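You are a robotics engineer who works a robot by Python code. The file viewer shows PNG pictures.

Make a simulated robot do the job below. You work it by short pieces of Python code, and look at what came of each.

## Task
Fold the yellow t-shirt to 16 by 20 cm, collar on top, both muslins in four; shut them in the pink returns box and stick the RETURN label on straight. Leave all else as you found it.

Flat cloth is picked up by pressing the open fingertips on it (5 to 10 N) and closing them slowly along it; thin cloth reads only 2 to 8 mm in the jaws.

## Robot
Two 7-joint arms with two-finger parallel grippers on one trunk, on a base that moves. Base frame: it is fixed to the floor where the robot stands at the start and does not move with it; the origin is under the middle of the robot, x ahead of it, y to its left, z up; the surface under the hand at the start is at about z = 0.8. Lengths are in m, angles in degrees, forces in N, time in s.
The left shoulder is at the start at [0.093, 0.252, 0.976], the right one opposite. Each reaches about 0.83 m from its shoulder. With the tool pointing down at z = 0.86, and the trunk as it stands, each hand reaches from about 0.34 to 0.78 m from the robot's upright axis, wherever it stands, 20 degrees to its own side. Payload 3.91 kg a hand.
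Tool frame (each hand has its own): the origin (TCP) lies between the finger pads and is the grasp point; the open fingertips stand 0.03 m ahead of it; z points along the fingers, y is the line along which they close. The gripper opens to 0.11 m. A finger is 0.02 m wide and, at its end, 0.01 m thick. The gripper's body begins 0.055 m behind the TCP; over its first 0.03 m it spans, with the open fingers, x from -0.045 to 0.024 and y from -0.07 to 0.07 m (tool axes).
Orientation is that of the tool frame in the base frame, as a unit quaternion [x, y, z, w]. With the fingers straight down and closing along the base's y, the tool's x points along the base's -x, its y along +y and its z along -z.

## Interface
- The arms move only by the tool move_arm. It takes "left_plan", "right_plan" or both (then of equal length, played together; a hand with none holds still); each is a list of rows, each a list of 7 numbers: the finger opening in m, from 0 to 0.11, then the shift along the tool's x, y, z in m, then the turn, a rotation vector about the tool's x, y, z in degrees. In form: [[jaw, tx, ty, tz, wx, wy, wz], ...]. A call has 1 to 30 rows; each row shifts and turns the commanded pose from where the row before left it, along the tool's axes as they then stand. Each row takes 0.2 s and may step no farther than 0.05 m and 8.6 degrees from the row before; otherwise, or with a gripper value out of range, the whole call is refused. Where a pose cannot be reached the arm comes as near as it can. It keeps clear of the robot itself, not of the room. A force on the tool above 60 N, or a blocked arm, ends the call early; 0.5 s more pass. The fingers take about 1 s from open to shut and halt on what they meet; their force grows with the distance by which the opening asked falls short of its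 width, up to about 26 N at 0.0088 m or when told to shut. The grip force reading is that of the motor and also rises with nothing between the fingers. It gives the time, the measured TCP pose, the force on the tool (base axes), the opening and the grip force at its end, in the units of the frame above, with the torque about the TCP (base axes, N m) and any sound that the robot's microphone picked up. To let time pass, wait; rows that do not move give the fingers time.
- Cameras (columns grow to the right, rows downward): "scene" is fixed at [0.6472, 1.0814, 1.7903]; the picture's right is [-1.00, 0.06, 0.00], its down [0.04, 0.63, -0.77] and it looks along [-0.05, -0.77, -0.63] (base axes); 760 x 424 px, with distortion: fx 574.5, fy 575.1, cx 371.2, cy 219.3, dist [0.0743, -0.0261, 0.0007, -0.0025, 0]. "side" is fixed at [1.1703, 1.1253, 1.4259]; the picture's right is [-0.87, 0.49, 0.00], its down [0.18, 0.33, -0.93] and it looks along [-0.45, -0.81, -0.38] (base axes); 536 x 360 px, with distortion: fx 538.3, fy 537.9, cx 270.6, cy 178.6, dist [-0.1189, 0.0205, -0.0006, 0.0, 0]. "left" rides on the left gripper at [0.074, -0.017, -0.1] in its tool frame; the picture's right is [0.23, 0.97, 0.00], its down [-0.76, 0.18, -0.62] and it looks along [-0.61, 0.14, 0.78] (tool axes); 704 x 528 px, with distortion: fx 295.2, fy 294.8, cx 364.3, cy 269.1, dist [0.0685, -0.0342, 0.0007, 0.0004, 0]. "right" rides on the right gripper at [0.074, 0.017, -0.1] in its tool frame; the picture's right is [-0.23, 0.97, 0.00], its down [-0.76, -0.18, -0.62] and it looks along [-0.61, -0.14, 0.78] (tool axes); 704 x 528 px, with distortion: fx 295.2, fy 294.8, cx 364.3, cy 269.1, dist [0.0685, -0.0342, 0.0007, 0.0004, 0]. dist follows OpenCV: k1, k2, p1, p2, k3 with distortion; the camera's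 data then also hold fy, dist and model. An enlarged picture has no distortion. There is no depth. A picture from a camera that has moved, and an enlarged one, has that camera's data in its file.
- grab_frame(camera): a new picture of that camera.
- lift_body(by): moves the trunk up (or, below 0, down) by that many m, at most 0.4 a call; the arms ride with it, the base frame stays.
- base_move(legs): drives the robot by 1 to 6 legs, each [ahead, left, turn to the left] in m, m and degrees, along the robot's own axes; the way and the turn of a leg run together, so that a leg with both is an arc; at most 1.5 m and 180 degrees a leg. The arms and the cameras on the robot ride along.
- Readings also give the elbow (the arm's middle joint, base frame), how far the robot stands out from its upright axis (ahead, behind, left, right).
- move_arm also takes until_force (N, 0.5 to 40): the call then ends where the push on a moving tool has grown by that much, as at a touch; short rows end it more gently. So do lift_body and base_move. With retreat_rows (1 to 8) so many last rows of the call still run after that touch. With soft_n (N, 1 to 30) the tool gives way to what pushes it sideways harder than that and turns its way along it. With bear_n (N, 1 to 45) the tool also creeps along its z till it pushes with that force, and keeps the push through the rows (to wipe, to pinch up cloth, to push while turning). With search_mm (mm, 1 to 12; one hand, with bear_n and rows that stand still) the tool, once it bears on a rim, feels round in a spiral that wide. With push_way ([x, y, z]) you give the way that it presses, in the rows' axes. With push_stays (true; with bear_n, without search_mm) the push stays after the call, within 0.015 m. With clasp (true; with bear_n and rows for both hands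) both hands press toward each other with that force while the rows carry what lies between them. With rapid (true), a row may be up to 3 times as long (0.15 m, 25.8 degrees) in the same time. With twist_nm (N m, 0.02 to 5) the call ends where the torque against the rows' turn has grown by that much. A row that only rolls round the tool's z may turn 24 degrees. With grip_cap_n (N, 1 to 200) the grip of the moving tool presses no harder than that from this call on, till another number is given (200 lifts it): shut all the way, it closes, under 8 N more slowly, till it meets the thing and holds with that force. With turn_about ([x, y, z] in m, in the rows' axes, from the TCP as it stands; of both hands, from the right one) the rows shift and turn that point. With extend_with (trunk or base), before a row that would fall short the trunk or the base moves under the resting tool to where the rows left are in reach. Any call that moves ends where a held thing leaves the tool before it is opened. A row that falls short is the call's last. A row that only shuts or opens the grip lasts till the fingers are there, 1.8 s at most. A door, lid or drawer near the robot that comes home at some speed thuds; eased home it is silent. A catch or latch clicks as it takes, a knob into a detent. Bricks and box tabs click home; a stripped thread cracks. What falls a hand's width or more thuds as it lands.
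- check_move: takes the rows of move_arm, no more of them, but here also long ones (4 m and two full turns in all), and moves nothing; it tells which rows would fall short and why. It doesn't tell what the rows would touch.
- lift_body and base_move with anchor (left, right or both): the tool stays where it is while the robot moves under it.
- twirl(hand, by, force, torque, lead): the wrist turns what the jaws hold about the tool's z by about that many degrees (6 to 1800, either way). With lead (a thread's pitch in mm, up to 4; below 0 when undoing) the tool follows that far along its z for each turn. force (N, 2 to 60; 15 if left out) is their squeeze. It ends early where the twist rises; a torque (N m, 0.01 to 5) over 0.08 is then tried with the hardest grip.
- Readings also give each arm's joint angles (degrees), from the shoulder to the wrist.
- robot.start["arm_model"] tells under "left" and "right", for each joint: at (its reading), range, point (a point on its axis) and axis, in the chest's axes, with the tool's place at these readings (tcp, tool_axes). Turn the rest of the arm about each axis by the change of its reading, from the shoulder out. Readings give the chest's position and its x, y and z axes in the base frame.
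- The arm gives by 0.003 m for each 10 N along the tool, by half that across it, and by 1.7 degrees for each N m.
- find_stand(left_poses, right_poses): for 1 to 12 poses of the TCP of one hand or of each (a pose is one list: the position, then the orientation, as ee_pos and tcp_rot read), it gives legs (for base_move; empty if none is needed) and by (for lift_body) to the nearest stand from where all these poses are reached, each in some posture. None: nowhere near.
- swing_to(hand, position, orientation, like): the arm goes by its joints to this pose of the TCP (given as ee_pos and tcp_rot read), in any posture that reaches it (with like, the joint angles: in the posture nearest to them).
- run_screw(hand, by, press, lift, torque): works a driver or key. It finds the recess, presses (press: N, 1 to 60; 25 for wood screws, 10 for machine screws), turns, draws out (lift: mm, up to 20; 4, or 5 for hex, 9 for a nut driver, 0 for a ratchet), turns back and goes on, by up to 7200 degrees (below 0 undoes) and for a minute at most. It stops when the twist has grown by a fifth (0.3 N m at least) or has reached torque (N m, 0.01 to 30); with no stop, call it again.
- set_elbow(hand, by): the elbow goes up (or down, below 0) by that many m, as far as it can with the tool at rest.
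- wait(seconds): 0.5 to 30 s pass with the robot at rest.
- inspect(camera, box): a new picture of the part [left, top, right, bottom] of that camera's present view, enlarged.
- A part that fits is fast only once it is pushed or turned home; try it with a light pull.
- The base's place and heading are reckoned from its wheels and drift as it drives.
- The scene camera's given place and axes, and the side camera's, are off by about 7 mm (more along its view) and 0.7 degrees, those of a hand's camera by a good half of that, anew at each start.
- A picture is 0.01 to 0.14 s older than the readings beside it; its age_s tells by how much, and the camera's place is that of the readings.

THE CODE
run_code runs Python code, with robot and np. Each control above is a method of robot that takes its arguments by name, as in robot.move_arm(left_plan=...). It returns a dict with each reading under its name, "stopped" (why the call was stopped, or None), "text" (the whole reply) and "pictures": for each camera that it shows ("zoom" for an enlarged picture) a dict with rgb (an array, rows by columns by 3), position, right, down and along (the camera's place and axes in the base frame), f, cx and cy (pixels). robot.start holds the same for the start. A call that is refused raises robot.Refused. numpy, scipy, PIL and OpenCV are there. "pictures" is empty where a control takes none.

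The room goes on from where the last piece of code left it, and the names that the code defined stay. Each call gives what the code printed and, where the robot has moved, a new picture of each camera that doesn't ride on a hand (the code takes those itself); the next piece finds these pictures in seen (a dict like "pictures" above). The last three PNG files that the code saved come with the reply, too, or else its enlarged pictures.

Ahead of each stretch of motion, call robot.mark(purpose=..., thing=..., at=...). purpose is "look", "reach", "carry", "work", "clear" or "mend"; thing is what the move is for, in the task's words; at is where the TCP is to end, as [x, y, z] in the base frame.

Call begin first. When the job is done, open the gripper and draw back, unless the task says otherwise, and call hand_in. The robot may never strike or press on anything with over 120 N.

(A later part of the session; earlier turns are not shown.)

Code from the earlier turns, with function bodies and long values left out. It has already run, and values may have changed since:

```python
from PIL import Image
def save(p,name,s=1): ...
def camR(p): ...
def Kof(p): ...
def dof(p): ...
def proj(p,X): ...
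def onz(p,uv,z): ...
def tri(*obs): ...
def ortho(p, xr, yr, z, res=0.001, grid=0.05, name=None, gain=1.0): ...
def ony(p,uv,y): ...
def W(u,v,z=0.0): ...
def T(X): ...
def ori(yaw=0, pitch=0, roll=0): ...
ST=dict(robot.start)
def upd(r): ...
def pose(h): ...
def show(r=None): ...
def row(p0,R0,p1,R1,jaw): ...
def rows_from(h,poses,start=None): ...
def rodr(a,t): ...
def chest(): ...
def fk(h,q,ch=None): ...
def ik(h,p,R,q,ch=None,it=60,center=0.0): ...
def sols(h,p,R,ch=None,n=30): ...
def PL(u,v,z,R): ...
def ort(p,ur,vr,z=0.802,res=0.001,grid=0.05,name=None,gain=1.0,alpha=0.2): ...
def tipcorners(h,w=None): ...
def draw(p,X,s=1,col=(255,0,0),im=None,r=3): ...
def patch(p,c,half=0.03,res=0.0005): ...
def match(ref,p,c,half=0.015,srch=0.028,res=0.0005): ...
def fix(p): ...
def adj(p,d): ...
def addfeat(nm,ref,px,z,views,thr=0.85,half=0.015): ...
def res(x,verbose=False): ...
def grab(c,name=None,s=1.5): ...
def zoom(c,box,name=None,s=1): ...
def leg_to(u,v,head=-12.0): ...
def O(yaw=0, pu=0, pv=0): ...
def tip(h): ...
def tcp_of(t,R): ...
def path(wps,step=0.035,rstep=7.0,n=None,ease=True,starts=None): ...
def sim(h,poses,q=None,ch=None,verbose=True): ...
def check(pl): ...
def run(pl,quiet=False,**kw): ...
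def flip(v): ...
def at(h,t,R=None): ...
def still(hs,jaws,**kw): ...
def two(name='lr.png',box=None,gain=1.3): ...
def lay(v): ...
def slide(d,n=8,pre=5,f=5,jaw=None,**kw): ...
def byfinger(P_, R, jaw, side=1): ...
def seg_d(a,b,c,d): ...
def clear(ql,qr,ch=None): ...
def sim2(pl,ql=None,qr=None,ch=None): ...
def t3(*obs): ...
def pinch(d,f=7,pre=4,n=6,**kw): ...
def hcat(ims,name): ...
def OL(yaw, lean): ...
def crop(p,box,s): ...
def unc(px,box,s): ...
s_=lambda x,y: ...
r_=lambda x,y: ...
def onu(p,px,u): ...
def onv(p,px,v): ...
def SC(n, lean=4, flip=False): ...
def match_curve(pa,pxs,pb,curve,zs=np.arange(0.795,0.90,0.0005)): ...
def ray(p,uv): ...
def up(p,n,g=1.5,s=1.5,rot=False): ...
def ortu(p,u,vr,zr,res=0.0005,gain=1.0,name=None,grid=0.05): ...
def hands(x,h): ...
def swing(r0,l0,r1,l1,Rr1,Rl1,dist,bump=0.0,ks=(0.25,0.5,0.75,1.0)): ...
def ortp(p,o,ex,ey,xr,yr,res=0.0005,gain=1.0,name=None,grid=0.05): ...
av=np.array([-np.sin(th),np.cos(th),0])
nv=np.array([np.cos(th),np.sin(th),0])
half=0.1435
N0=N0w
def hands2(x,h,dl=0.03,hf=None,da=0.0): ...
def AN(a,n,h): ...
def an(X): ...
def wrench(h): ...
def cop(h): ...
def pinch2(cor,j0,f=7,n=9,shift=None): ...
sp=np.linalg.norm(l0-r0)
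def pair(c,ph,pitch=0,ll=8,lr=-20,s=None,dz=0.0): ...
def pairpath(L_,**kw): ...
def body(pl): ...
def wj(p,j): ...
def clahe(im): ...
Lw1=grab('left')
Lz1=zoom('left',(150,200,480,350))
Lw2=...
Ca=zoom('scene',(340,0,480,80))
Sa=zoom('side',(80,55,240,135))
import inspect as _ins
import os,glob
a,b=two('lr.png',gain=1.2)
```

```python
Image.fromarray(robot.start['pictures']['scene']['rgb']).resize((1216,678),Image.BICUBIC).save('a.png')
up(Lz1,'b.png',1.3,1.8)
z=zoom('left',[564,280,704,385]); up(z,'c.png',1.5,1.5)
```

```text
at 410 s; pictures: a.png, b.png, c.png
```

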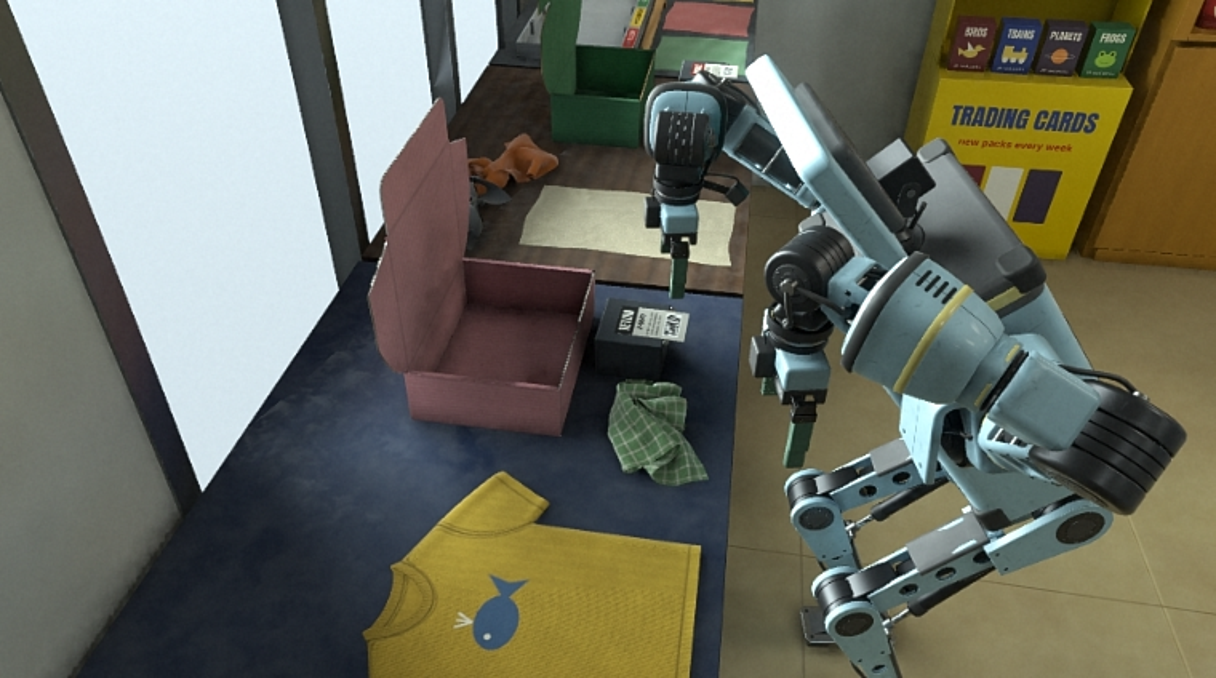

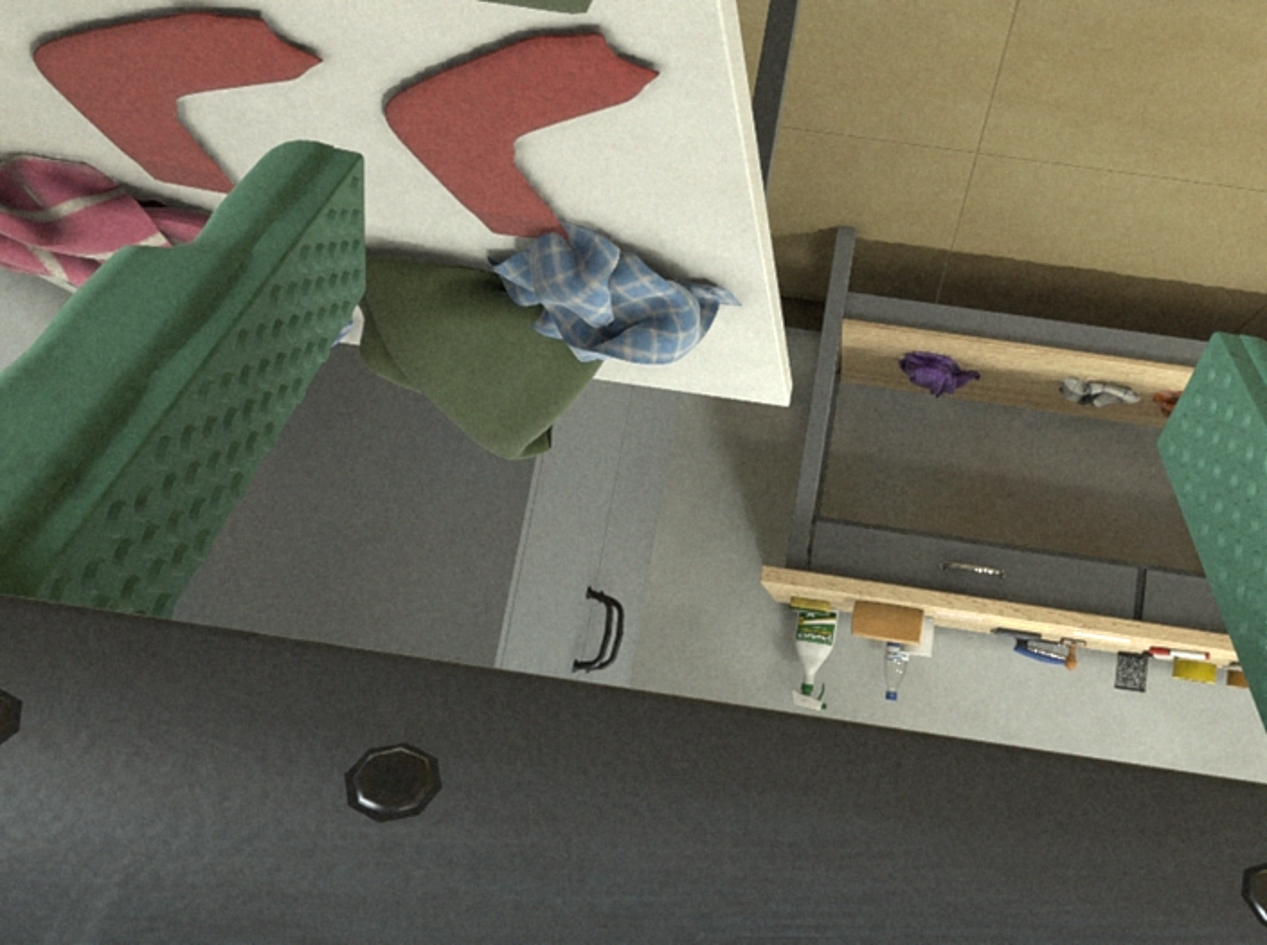

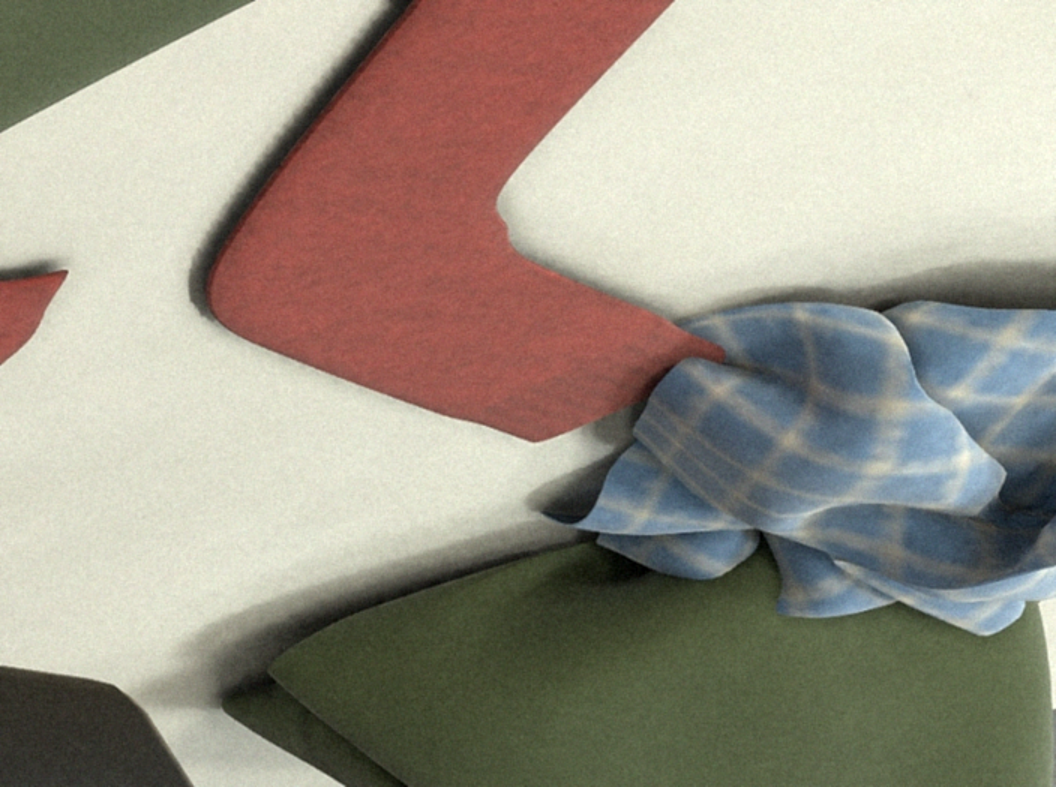

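```python
pl=path({'right':[((0.53,-0.34,0.99),None,0.04),((0.44,-0.26,1.06),O(0),0.04)]},step=0.04)
sim('right',pl['right']); 
robot.mark(purpose='clear',thing='right hand, up clear of the pink box',at=at('right',(0.44,-0.26,1.06),O(0)))
run(pl)
print(ST['stands out'])
leg=leg_to(0.11,1.0); print(leg)
robot.mark(purpose='reach',thing='second muslin (light blue)',at=[float(x) for x in W(0.39,1.61,1.06)])
r=upd(robot.base_move(legs=[leg])); show()
La=grab('left'); up(La,'a.png',1.2,1.6)
```

```text
right maxerr 0.0000 at 2 min margin 4 at 7 qmin [ 120.   76.  -99.  116.  -91.   86. -127.] qmax [ 128.   80.  -74.  140.  -66.  106. -113.] elbow zmin 1.16
>> ["right joints allow a turn about the tool's z of: [290.0, -50.0]"]
t 411.8 stopped None base [0.1469, 0.0195, -12.3]
  left tcp(uvz) [0.4156 0.658  1.0605] tip [0.4199 0.6612 1.031 ] zax [ 0.14  0.11 -0.98] yax [-0.35  0.94  0.05] F [-0.1  0.2  0.7] jaw 0.0515 0.1 q [104, 116, -66, 115, 94, -92, 21]
  right tcp(uvz) [ 0.4409 -0.2594  1.0899] tip [ 0.4409 -0.2593  1.0599] zax [ 0.  0. -1.] yax [0.01 1.   0.  ] F [ 0.1 -0.4  0. ] jaw 0.0411 0.1 q [145, 77, -93, 140, -65, 102, -115]
[0.35, 0.28, 0.66, 0.63]
[-0.032123636087701184, 0.9503041372960441, 0.3000000000000007]
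t 420.5 stopped None base [0.2966, 0.966, -9.3]
  left tcp(uvz) [0.3288 1.6301 1.0601] tip [0.3329 1.6335 1.0306] zax [ 0.14  0.12 -0.98] yax [-0.4   0.92  0.05] F [-0.2  0.1  0.7] jaw 0.0515 0.1 q [104, 116, -67, 115, 94, -92, 21]
  right tcp(uvz) [0.404  0.7147 1.0897] tip [0.404  0.7148 1.0597] zax [-0.  0. -1.] yax [-0.06  1.    0.  ] F [ 0.  -0.1  0.4] jaw 0.0411 0.0 q [145, 77, -93, 139, -65, 102, -115]
at 420 s; pictures: scene, side, a.png
```

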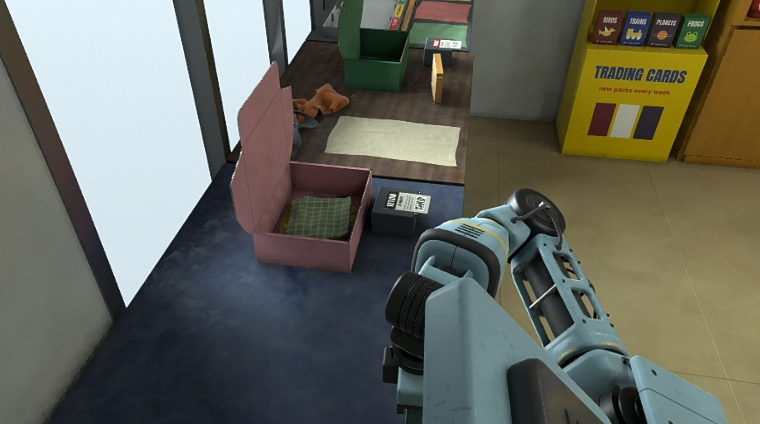

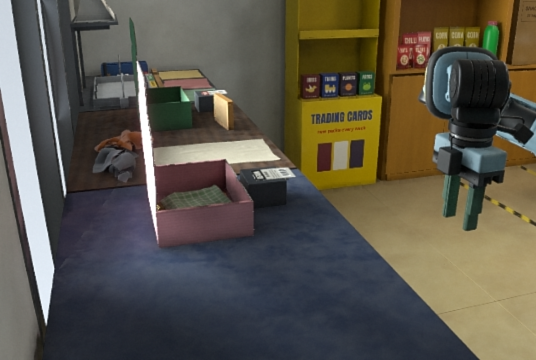

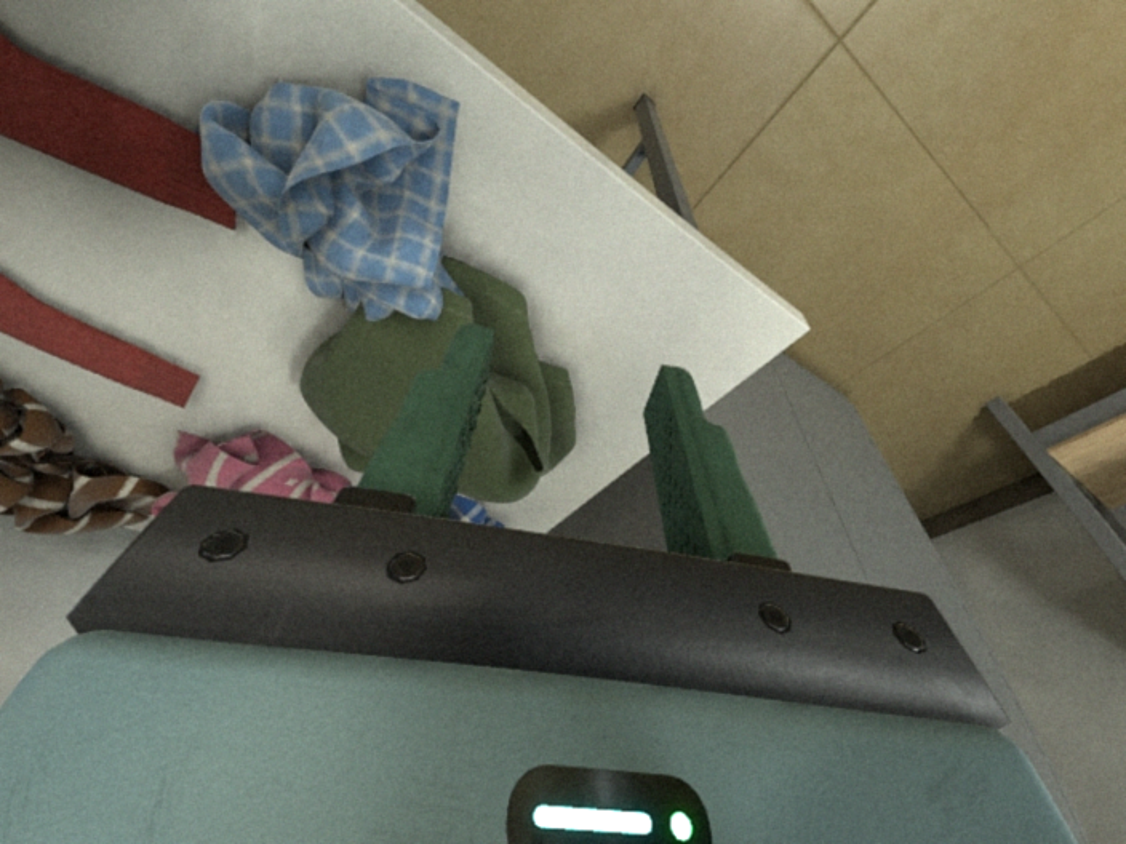

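```python
Za=zoom('left',[90,25,330,215]); up(Za,'a.png',1.4,1.6)
im=ort(La,(0.28,0.80),(1.25,1.85),z=0.812,res=0.0006,name='b.png',gain=1.4)
print(T(La['position']))
```

```text
[0.25115894 1.57548616 1.14376449]
at 420 s; pictures: a.png, b.png
```

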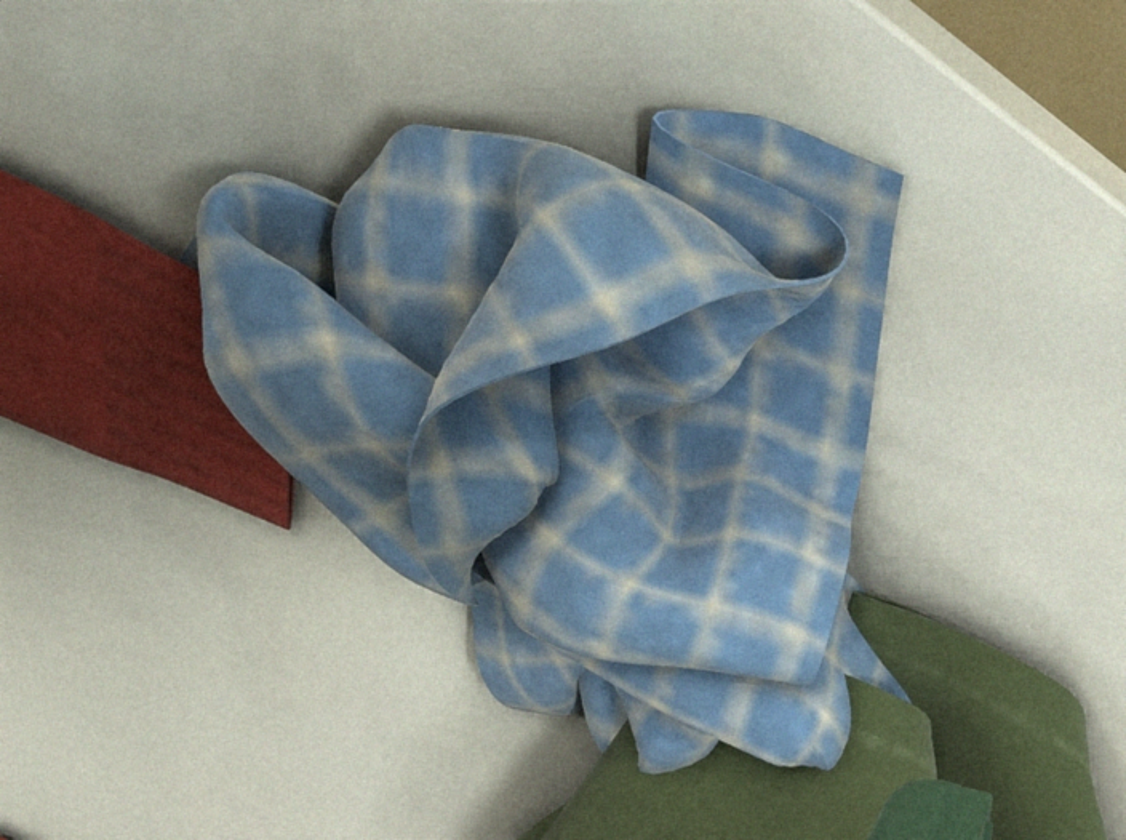

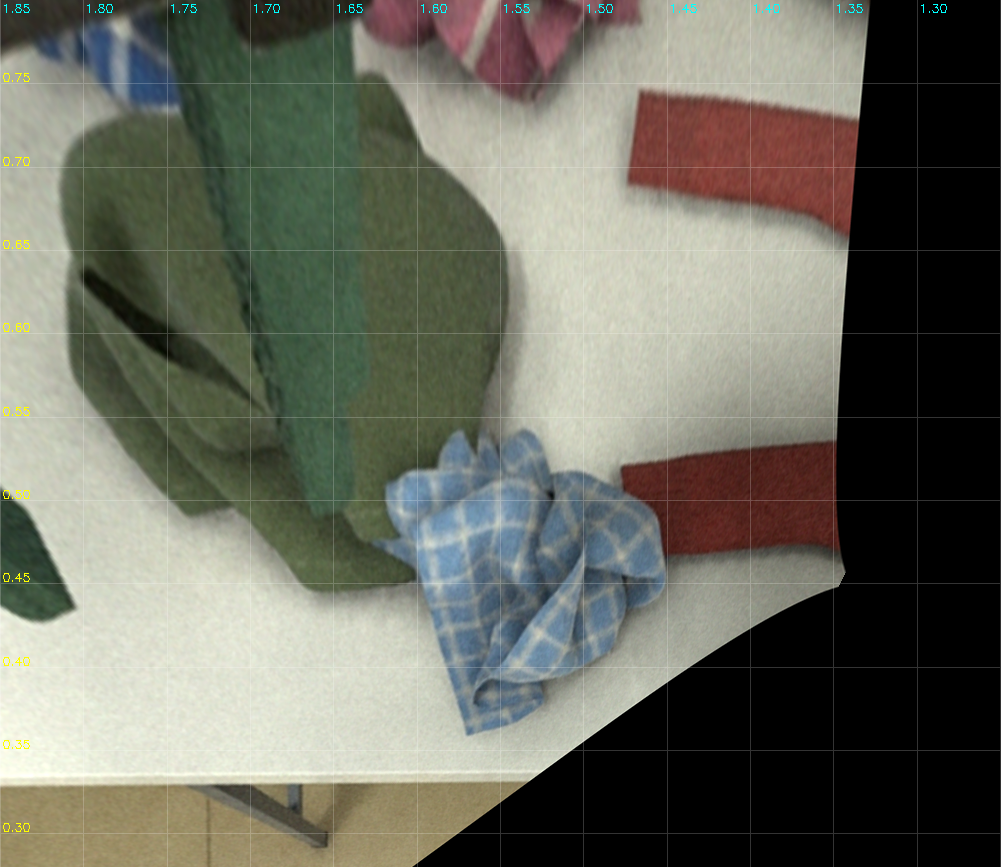

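```python
zc=zoom('left',[215,35,305,105]); up(zc,'a.png',1.4,1.4)
for yaw in(-30,-15,0,15,40):
  for lean in(10,25):
    pl=path({'left':[((0.345,1.585,0.89),OL(yaw,lean),0.05),((0.365,1.57,0.812),OL(yaw,lean),0.05)]})
    print(yaw,lean,end=' '); Q=sim('left',pl['left'])
print(T(ST['chest position']),T(ST['left_elbow']))
```

```text
-30 10 left maxerr 0.0000 at 6 min margin 26 at 5 qmin [ 78. 106. -85. 114.  92. -88. -32.] qmax [ 99. 120. -64. 118. 100. -49.  17.] elbow zmin 1.19
-30 25 left maxerr 0.0000 at 6 min margin 24 at 5 qmin [  92.  111. -102.  112.   96.  -87.  -48.] qmax [101. 123. -65. 119. 108. -37.  17.] elbow zmin 1.18
-15 10 left maxerr 0.0000 at 3 min margin 24 at 4 qmin [ 78. 106. -86. 116.  87. -87. -14.] qmax [ 99. 119. -65. 120.  97. -48.  18.] elbow zmin 1.19
-15 25 left maxerr 0.0000 at 8 min margin 22 at 4 qmin [  87.  112. -100.  116.   93.  -86.  -26.] qmax [100. 124. -66. 122. 100. -29.  18.] elbow zmin 1.19
0 10 left maxerr 0.0000 at 0 min margin 23 at 4 qmin [ 78. 106. -86. 116.  82. -87.   4.] qmax [ 99. 119. -66. 121.  95. -48.  19.] elbow zmin 1.20
0 25 left maxerr 0.0000 at 8 min margin 18 at 4 qmin [ 83. 113. -98. 117.  72. -85.  -0.] qmax [100. 124. -67. 126.  95. -27.  19.] elbow zmin 1.20
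15 10 left maxerr 0.0000 at 0 min margin 21 at 4 qmin [ 77. 106. -85. 117.  77. -87.  20.] qmax [ 99. 119. -66. 123.  95. -49.  32.] elbow zmin 1.20
15 25 left maxerr 0.0000 at 3 min margin 15 at 5 qmin [ 83. 112. -97. 117.  54. -85.  20.] qmax [100. 124. -67. 129.  95. -33.  47.] elbow zmin 1.20
40 10 left maxerr 0.0000 at 7 min margin 19 at 5 qmin [ 74. 105. -82. 117.  71. -87.  23.] qmax [ 99. 119. -66. 125.  95. -53.  62.] elbow zmin 1.19
40 25 left maxerr 0.0000 at 4 min margin 10 at 5 qmin [ 79. 108. -93. 118.  42. -86.  23.] qmax [ 99. 122. -66. 134.  94. -48.  84.] elbow zmin 1.20
[0.12888376 1.01068227 1.1621    ] [0.002083   1.56779312 1.1889    ]
at 420 s; pictures: a.png
```

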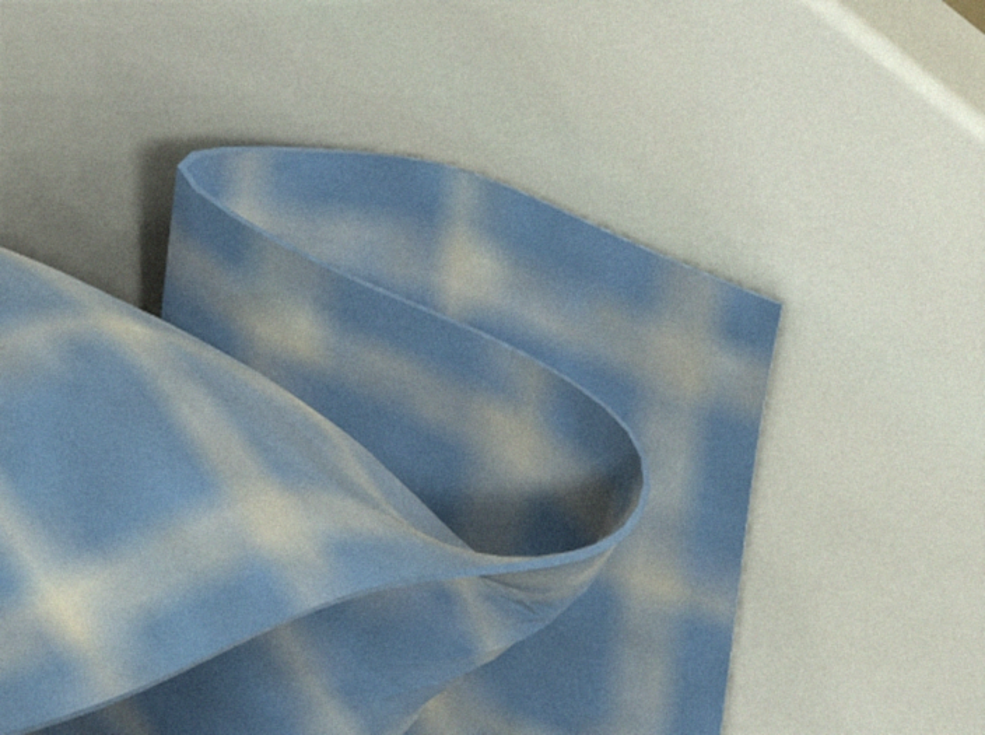

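```python
Rg=OL(10,30); tg=(0.34,1.563,0.885)
pl=path({'left':[(tg,Rg,0.035)]}); sim('left',pl['left']); body(pl)
robot.mark(purpose='reach',thing='second muslin (light blue)',at=at('left',tg,Rg))
run(pl)
Lb=grab('left'); up(Lb,'a.png',1.3,1.6)
c=proj(Lb,W(0.39,1.55,0.825)); print(c, T(Lb['position']))
Zb=zoom('left',[c[0]-100,c[1]-75,c[0]+100,c[1]+75]); up(Zb,'b.png',1.4,1.6)
```

```text
left maxerr 0.0000 at 6 min margin 10 at 6 qmin [ 92. 119. -96. 117.  69. -85.  19.] qmax [100. 127. -67. 134.  95. -35.  25.] elbow zmin 1.20
[('left', 'umax 0.387 zmin 0.947')]
>> ["left joints allow a turn about the tool's z of: [360.0, -170.0]"]
t 422.3 stopped None base [0.2966, 0.9658, -9.3]
  left tcp(uvz) [0.325  1.559  0.9115] tip [0.3397 1.5616 0.8855] zax [ 0.49  0.08 -0.87] yax [-0.17  0.99  0.  ] F [ 0.2 -0.2  0.8] jaw 0.0354 0.1 q [110, 129, -104, 134, 70, -46, 18]
  right tcp(uvz) [0.4041 0.7137 1.0897] tip [0.4041 0.7138 1.0597] zax [-0.  0. -1.] yax [-0.06  1.    0.  ] F [ 0.3 -0.3  0.1] jaw 0.0411 0.0 q [145, 77, -93, 139, -65, 102, -115]
[329.17087565 186.01978979] [0.21282167 1.5246044  0.95904655]
at 422 s; pictures: scene, side, a.png, b.png
```

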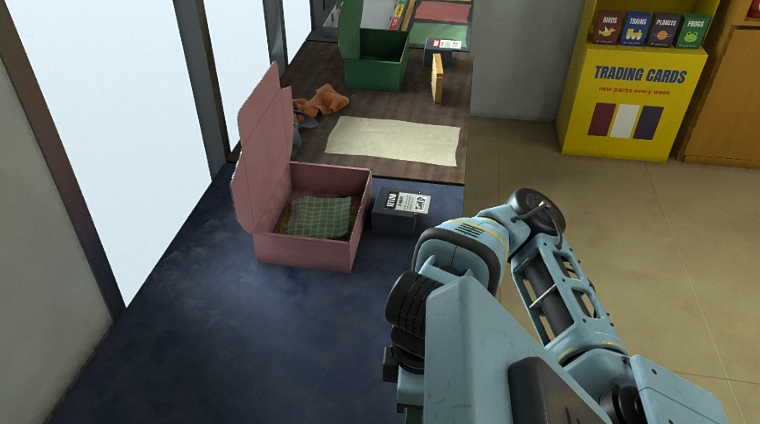

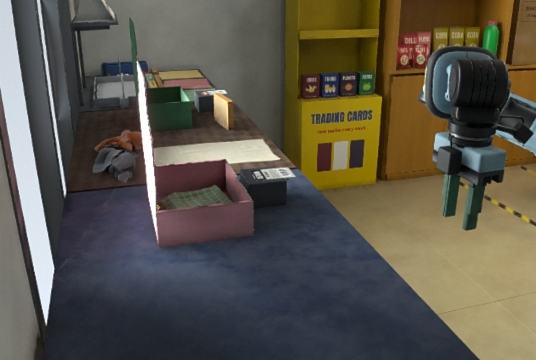

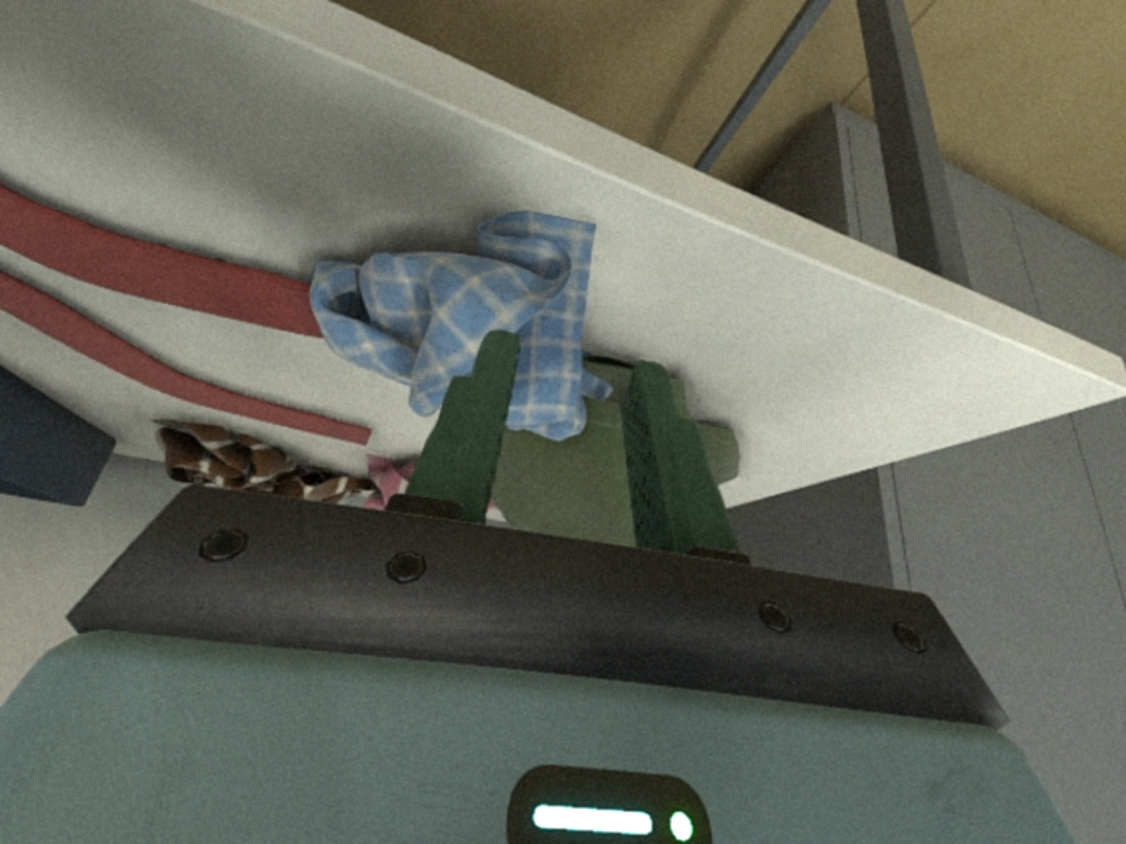

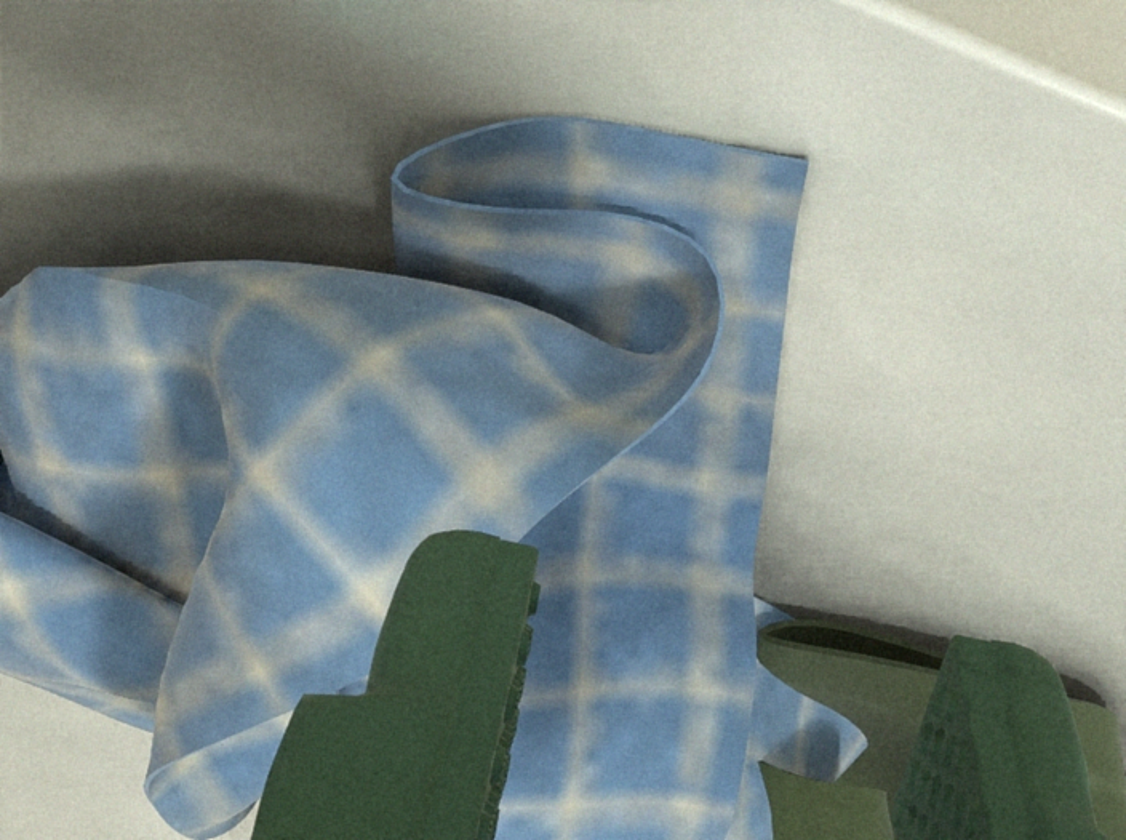

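```python
t3((Za,np.array([903,177])/1.6),(Zb,np.array([808,158])/1.6))
t3((Za,np.array([605,300])/1.6),(Zb,np.array([487,483])/1.6))
t3((Za,np.array([690,263])/1.6),(Zb,np.array([580,408])/1.6))
t3((Za,np.array([545,215])/1.6),(Zb,np.array([375,362])/1.6))
t3((Za,np.array([430,410])/1.6),(Zb,np.array([148,785])/1.6))
cur=np.array([(808,158),(650,130),(560,117),(470,130),(400,165),(395,185),(430,203),(520,209),(600,210),(680,228),(715,270),(720,320),(700,380),(650,430),(580,485),(520,540),(400,640),(290,715),(160,770)])/1.6
match_curve(Za,np.array([(780,122),(700,111),(655,120),(700,155),(770,183),(830,218),(846,250),(825,280),(780,286),(700,305),(620,340),(550,365),(480,385)])/1.6,Zb,cur)
```

```text
[0.3649 1.5703 0.7947] [0.0001, 0.0001]
[0.4082 1.5368 0.8293] [0.0079, 0.0079]
[0.3942 1.5465 0.8227] [0.0063, 0.0063]
[0.4058 1.5194 0.8174] [0.0073, 0.0073]
[0.4303 1.5125 0.8712] [0.0011, 0.0011]
[487.5   76.25] [0.3642 1.5459 0.815 ] px err 0.2 [375. 131.]
[437.5    69.375] [0.3501 1.5399 0.8745] px err 0.4 [304. 356.]
[409.375  75.   ] [0.3839 1.5232 0.802 ] px err 0.5 [249. 108.]
[437.5    96.875] [0.3586 1.5413 0.8685] px err 0.5 [307. 353.]
[481.25  114.375] [0.3818 1.547  0.799 ] px err 0.4 [368. 131.]
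[518.75 136.25] [0.3688 1.5618 0.83  ] px err 0.4 [437. 238.]
[528.75 156.25] [0.3812 1.5662 0.807 ] px err 1.2 [451. 191.]
[515.625 175.   ] [0.3849 1.5652 0.8185] px err 0.7 [434. 244.]
[487.5  178.75] [0.3875 1.5582 0.8285] px err 0.8 [391. 280.]
[437.5   190.625] [0.3939 1.5472 0.8435] px err 0.4 [319. 342.]
[387.5 212.5] [0.4044 1.5375 0.8545] px err 0.7 [251. 400.]
[343.75  228.125] [0.4131 1.5287 0.862 ] px err 0.5 [195. 439.]
[300.    240.625] [0.4221 1.5195 0.867 ] px err 0.6 [139. 466.]
at 422 s; pictures: none, as the robot has not moved
```

```python
P=[t3((Za,np.array(a)/1.6),(Zb,np.array(b)/1.6)) for a,b in [((605,300),(380,605)),((690,263),(487,483)),((545,215),(255,470)),((620,185),(375,362)),((520,340),(260,668))]]
P=np.array(P+[[0.3939,1.5472,0.8435],[0.4044,1.5375,0.8545],[0.4131,1.5287,0.862]])
u_,s_,vt=np.linalg.svd(P-P.mean(0)); print(vt.round(2),s_.round(4))
```

```text
[0.399  1.5332 0.8538] [0.0004, 0.0004]
[0.3901 1.5423 0.838 ] [0.0, 0.0]
[0.397  1.5162 0.8412] [0.0006, 0.0006]
[0.3894 1.5254 0.8267] [0.0006, 0.0006]
[0.4136 1.5219 0.8588] [0.0003, 0.0003]
[[ 0.62 -0.21  0.76]
 [-0.04  0.95  0.3 ]
 [ 0.79  0.22 -0.58]] [0.0401 0.0278 0.0058]
at 422 s; pictures: none, as the robot has not moved
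```

```python
Rg=O(-60); tg=(0.400,1.531,0.835)
pl=path({'left':[((0.375,1.545,0.895),OL(-35,10),0.045),((0.398,1.532,0.878),Rg,0.045),(tg,Rg,0.045)]},step=0.025); sim('left',pl['left'])
robot.mark(purpose='reach',thing='second muslin (light blue)',at=at('left',tg,Rg))
run(pl,quiet=True)
Lc=grab('left')
r=pinch({'left':(0,0,0)},f=0,n=3)
Ld=grab('left')
Image.fromarray(np.hstack([up(Lc,None,1.3,1.1),up(Ld,None,1.3,1.1)])).save('a.png')
```

```text
left maxerr 0.0000 at 14 min margin 11 at 0 qmin [  71.   96. -100.  116.   73.  -74.  -42.] qmax [103. 127. -66. 133.  96. -43.  16.] elbow zmin 1.17
>> ["left joints allow a turn about the tool's z of: [130.0, -210.0]"]
t 428.0 stopped None base [0.2966, 0.9659, -9.3]
  left tcp(uvz) [0.3998 1.532  0.8651] tip [0.3997 1.532  0.8351] zax [-0. -0. -1.] yax [ 0.86  0.5  -0.  ] F [-0.4  0.   0.3] jaw 0.0018 26.4 q [95, 96, -89, 116, 83, -72, -41]
  right tcp(uvz) [0.4041 0.7138 1.0895] tip [0.4041 0.7139 1.0595] zax [-0.  0. -1.] yax [-0.06  1.    0.  ] F [-0.1 -0.2  0.1] jaw 0.0411 0.0 q [145, 77, -92, 139, -65, 102, -115]
at 428 s; pictures: scene, side, a.png
```

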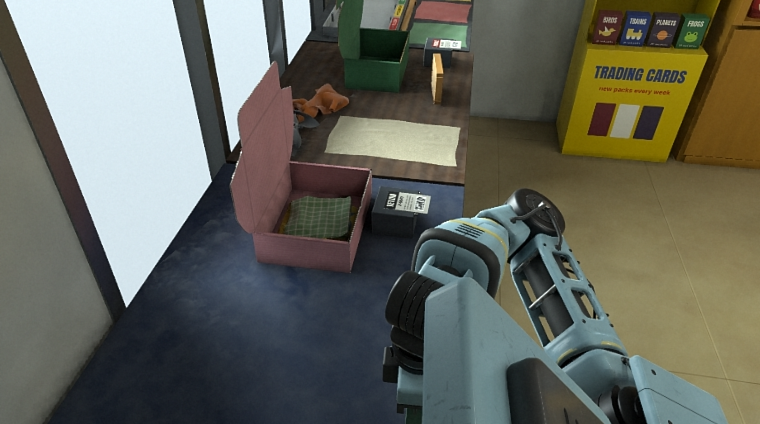

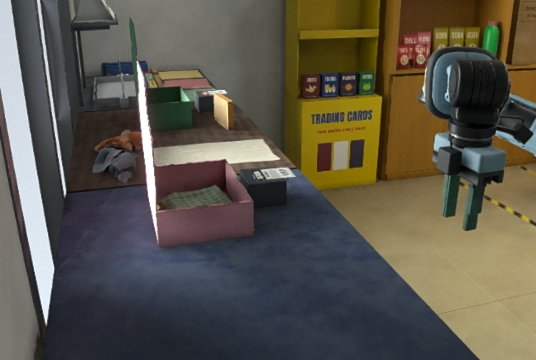

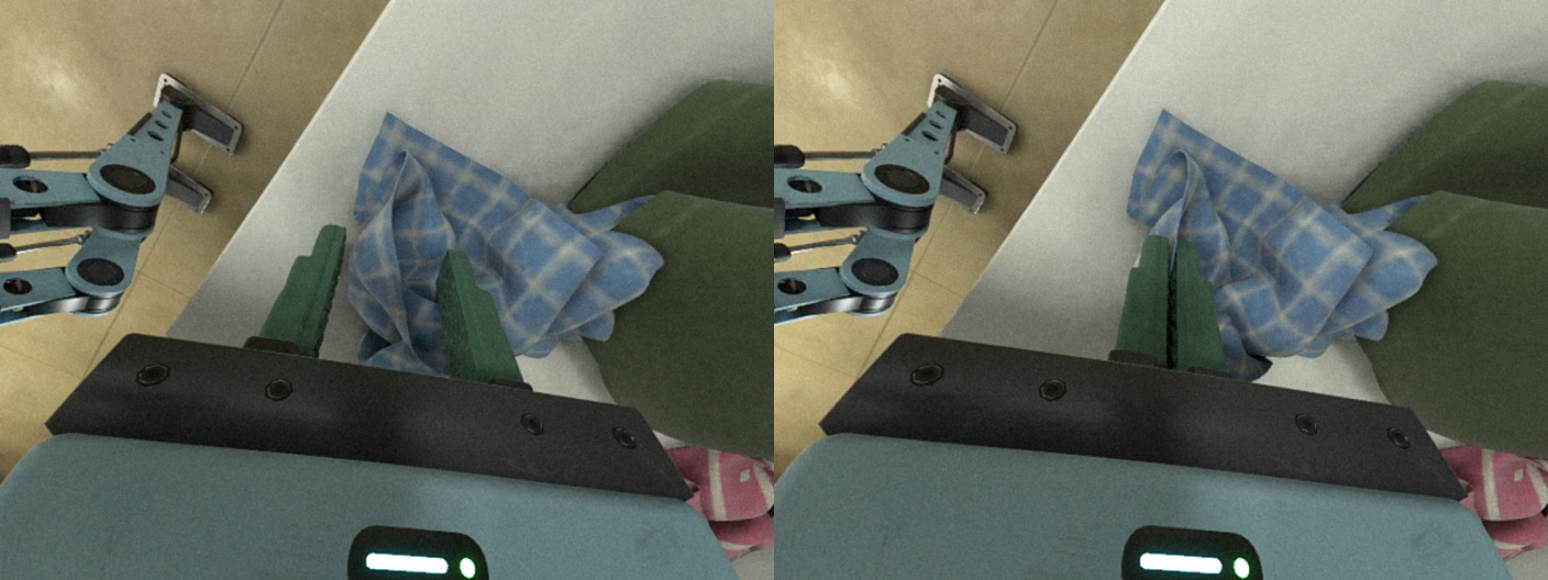

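```python
tg=(0.385,1.555,1.10)
pl=path({'left':[((0.39,1.55,0.93),None,0),(tg,O(-60),0)]},step=0.025); Q=sim('left',pl['left'])
robot.mark(purpose='carry',thing='second muslin (light blue)',at=at('left',tg,O(-60)))
run(pl)
Le=grab('left'); up(Le,'a.png',1.3,1.6)
```

```text
left maxerr 0.0000 at 6 min margin 15 at 10 qmin [  54.   97.  -85.  109.   84. -100.  -53.] qmax [ 93. 116. -19. 117. 115. -73. -42.] elbow zmin 1.16
>> ["left joints allow a turn about the tool's z of: [120.0, -220.0]"]
t 431.1 stopped None base [0.2966, 0.9658, -9.3]
  left tcp(uvz) [0.3849 1.5547 1.1306] tip [0.3849 1.5547 1.1006] zax [ 0.  0. -1.] yax [0.87 0.5  0.  ] F [-0.1 -0.1  0.5] jaw 0.0018 25.7 q [91, 96, -38, 110, 103, -115, -46]
  right tcp(uvz) [0.4042 0.7137 1.0898] tip [0.4042 0.7139 1.0598] zax [-0.  0. -1.] yax [-0.06  1.    0.  ] F [ 0.1 -0.2  0.2] jaw 0.0411 0.2 q [145, 77, -93, 139, -65, 102, -115]
at 432 s; pictures: scene, side, a.png
```

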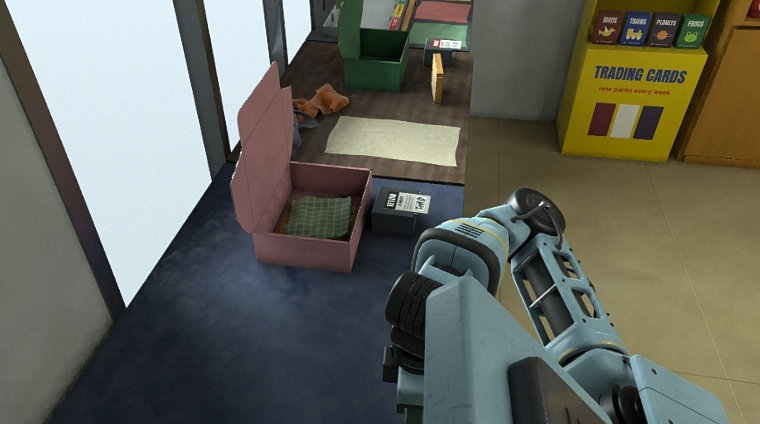

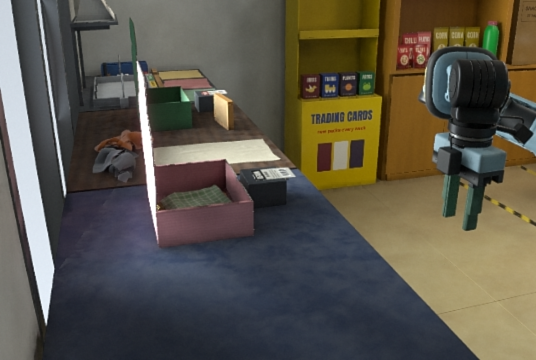

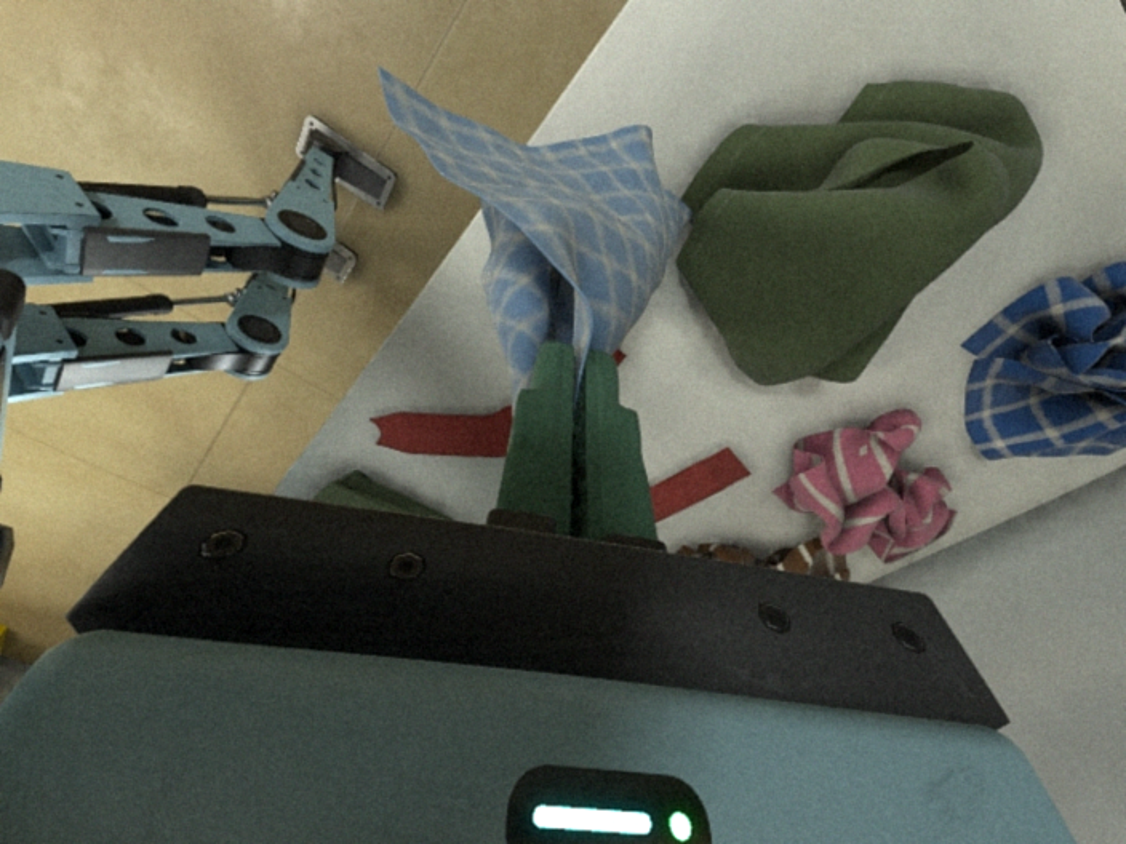

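```python
for f in (swing,hands,hands2,AN,pair,wj,pinch2,SC): print(f.__name__,f.__code__.co_filename)
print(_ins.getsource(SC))
def piece(f):
    src,_=_ins.findsource(f); return ''.join(src)
print(piece(swing)); print('-----'); print(piece(hands)); print('-----'); print(piece(hands2))
print(N0,av,nv,half,sp)
```

```text
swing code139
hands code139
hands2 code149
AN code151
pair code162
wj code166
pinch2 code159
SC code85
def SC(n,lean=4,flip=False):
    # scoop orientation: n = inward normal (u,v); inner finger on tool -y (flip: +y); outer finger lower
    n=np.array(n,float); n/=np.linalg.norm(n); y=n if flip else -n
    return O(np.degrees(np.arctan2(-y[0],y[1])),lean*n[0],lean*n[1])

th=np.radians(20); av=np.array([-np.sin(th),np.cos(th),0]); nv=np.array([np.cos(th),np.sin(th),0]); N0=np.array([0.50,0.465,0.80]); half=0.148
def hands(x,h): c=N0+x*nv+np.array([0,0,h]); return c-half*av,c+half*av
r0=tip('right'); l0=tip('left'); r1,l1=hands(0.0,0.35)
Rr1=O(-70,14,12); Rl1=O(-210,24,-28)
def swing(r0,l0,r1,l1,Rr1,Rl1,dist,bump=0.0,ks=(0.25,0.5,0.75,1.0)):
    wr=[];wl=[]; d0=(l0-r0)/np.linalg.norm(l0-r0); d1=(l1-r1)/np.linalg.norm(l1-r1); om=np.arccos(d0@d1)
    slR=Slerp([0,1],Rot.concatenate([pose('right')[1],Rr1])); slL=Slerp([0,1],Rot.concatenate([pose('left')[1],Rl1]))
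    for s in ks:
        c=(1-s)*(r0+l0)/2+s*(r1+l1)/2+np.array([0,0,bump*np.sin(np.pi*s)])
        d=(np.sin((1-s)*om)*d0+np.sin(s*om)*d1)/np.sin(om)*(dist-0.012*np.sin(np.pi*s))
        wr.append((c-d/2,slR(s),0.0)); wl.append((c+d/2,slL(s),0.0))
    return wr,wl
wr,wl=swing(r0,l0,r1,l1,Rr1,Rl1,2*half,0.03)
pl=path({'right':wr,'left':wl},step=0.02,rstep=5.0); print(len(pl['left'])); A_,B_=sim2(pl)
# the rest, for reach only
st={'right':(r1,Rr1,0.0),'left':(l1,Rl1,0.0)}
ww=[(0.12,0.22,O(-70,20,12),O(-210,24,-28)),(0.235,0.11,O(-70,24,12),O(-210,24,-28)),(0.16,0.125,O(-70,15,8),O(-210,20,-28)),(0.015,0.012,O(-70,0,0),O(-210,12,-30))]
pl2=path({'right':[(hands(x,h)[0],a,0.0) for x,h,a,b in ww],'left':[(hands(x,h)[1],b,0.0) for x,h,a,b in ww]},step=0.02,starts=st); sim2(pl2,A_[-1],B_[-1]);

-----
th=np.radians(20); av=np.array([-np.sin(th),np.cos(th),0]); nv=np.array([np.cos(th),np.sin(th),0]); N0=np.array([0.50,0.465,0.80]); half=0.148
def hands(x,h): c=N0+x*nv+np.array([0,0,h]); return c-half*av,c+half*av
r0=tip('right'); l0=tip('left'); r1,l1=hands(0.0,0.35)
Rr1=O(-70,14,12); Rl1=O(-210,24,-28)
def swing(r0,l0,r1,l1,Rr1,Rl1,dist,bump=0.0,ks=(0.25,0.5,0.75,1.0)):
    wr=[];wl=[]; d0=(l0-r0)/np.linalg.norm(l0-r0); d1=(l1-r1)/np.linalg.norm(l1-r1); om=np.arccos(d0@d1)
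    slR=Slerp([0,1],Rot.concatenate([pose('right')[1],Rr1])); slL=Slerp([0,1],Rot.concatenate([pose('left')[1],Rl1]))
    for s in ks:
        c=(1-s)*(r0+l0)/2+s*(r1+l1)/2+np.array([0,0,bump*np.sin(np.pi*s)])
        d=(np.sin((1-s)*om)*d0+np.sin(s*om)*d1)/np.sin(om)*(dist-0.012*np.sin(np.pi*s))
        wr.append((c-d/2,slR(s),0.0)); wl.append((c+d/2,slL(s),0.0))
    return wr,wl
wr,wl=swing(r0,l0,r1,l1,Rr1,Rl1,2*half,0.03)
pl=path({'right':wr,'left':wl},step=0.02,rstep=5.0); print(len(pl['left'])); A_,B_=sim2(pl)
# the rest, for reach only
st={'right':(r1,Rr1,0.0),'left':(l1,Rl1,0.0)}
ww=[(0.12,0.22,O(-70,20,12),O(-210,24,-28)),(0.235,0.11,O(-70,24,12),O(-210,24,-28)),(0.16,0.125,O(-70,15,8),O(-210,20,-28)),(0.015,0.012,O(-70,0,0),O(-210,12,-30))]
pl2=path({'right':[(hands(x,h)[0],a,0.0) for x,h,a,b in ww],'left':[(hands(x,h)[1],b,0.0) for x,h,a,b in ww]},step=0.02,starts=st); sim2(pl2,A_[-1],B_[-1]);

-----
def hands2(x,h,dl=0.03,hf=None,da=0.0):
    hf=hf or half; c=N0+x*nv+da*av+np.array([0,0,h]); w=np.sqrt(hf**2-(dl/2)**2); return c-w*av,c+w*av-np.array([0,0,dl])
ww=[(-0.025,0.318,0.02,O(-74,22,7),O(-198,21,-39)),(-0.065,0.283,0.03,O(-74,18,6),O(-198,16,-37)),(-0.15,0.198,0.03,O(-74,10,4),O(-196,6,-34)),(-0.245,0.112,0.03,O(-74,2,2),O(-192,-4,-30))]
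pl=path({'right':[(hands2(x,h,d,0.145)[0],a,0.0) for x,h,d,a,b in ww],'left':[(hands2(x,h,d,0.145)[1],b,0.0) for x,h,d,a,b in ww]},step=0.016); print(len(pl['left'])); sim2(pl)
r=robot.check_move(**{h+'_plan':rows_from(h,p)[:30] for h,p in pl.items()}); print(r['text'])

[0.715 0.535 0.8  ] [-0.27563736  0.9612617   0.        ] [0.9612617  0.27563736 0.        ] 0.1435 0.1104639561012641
at 432 s; pictures: none, as the robot has not moved
```

```python
import linecache
tg=(0.53,1.30,1.245); Rl=O(20,15,0)
pl=path({'left':[((0.39,1.54,1.21),O(-50,5,5),0),((0.44,1.44,1.245),O(-20,12,5),0),(tg,Rl,0)]},step=0.03,rstep=6); Q=sim('left',pl['left']); r=check(pl)
if 'every row' in r['text']:
    robot.mark(purpose='carry',thing='second muslin (light blue)',at=at('left',tg,Rl))
    run(pl)
    Lf=grab('left'); up(Lf,'a.png',1.3,1.6)
    ort(Lf,(0.28,0.80),(1.15,1.85),z=0.80,res=0.0007,name='b.png',gain=1.4);
```

```text
left maxerr 0.1160 at 3 min margin 0 at 0 qmin [  81.   50.  -98.  100.  100. -115.  -44.] qmax [ 170.   96.  -25.  109.  112. -110.   72.] elbow zmin 1.17
every row is in reach
>> ["left joints allow a turn about the tool's z of: [240.0, -120.0]"]
t 438.6 stopped None base [0.2966, 0.9659, -9.3]
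  left tcp(uvz) [0.5219 1.2997 1.2736] tip [0.5297 1.2996 1.2446] zax [ 0.26 -0.   -0.97] yax [-0.33  0.94 -0.09] F [0.  0.  0.7] jaw 0.0018 26.4 q [9, 139, 45, 100, 131, -84, 57]
  right tcp(uvz) [0.4041 0.7139 1.0895] tip [0.4041 0.714  1.0595] zax [-0.  0. -1.] yax [-0.06  1.    0.  ] F [ 0.1 -0.6  0.1] jaw 0.0411 0.0 q [145, 77, -93, 139, -65, 102, -115]
at 439 s; pictures: scene, side, a.png, b.png
```

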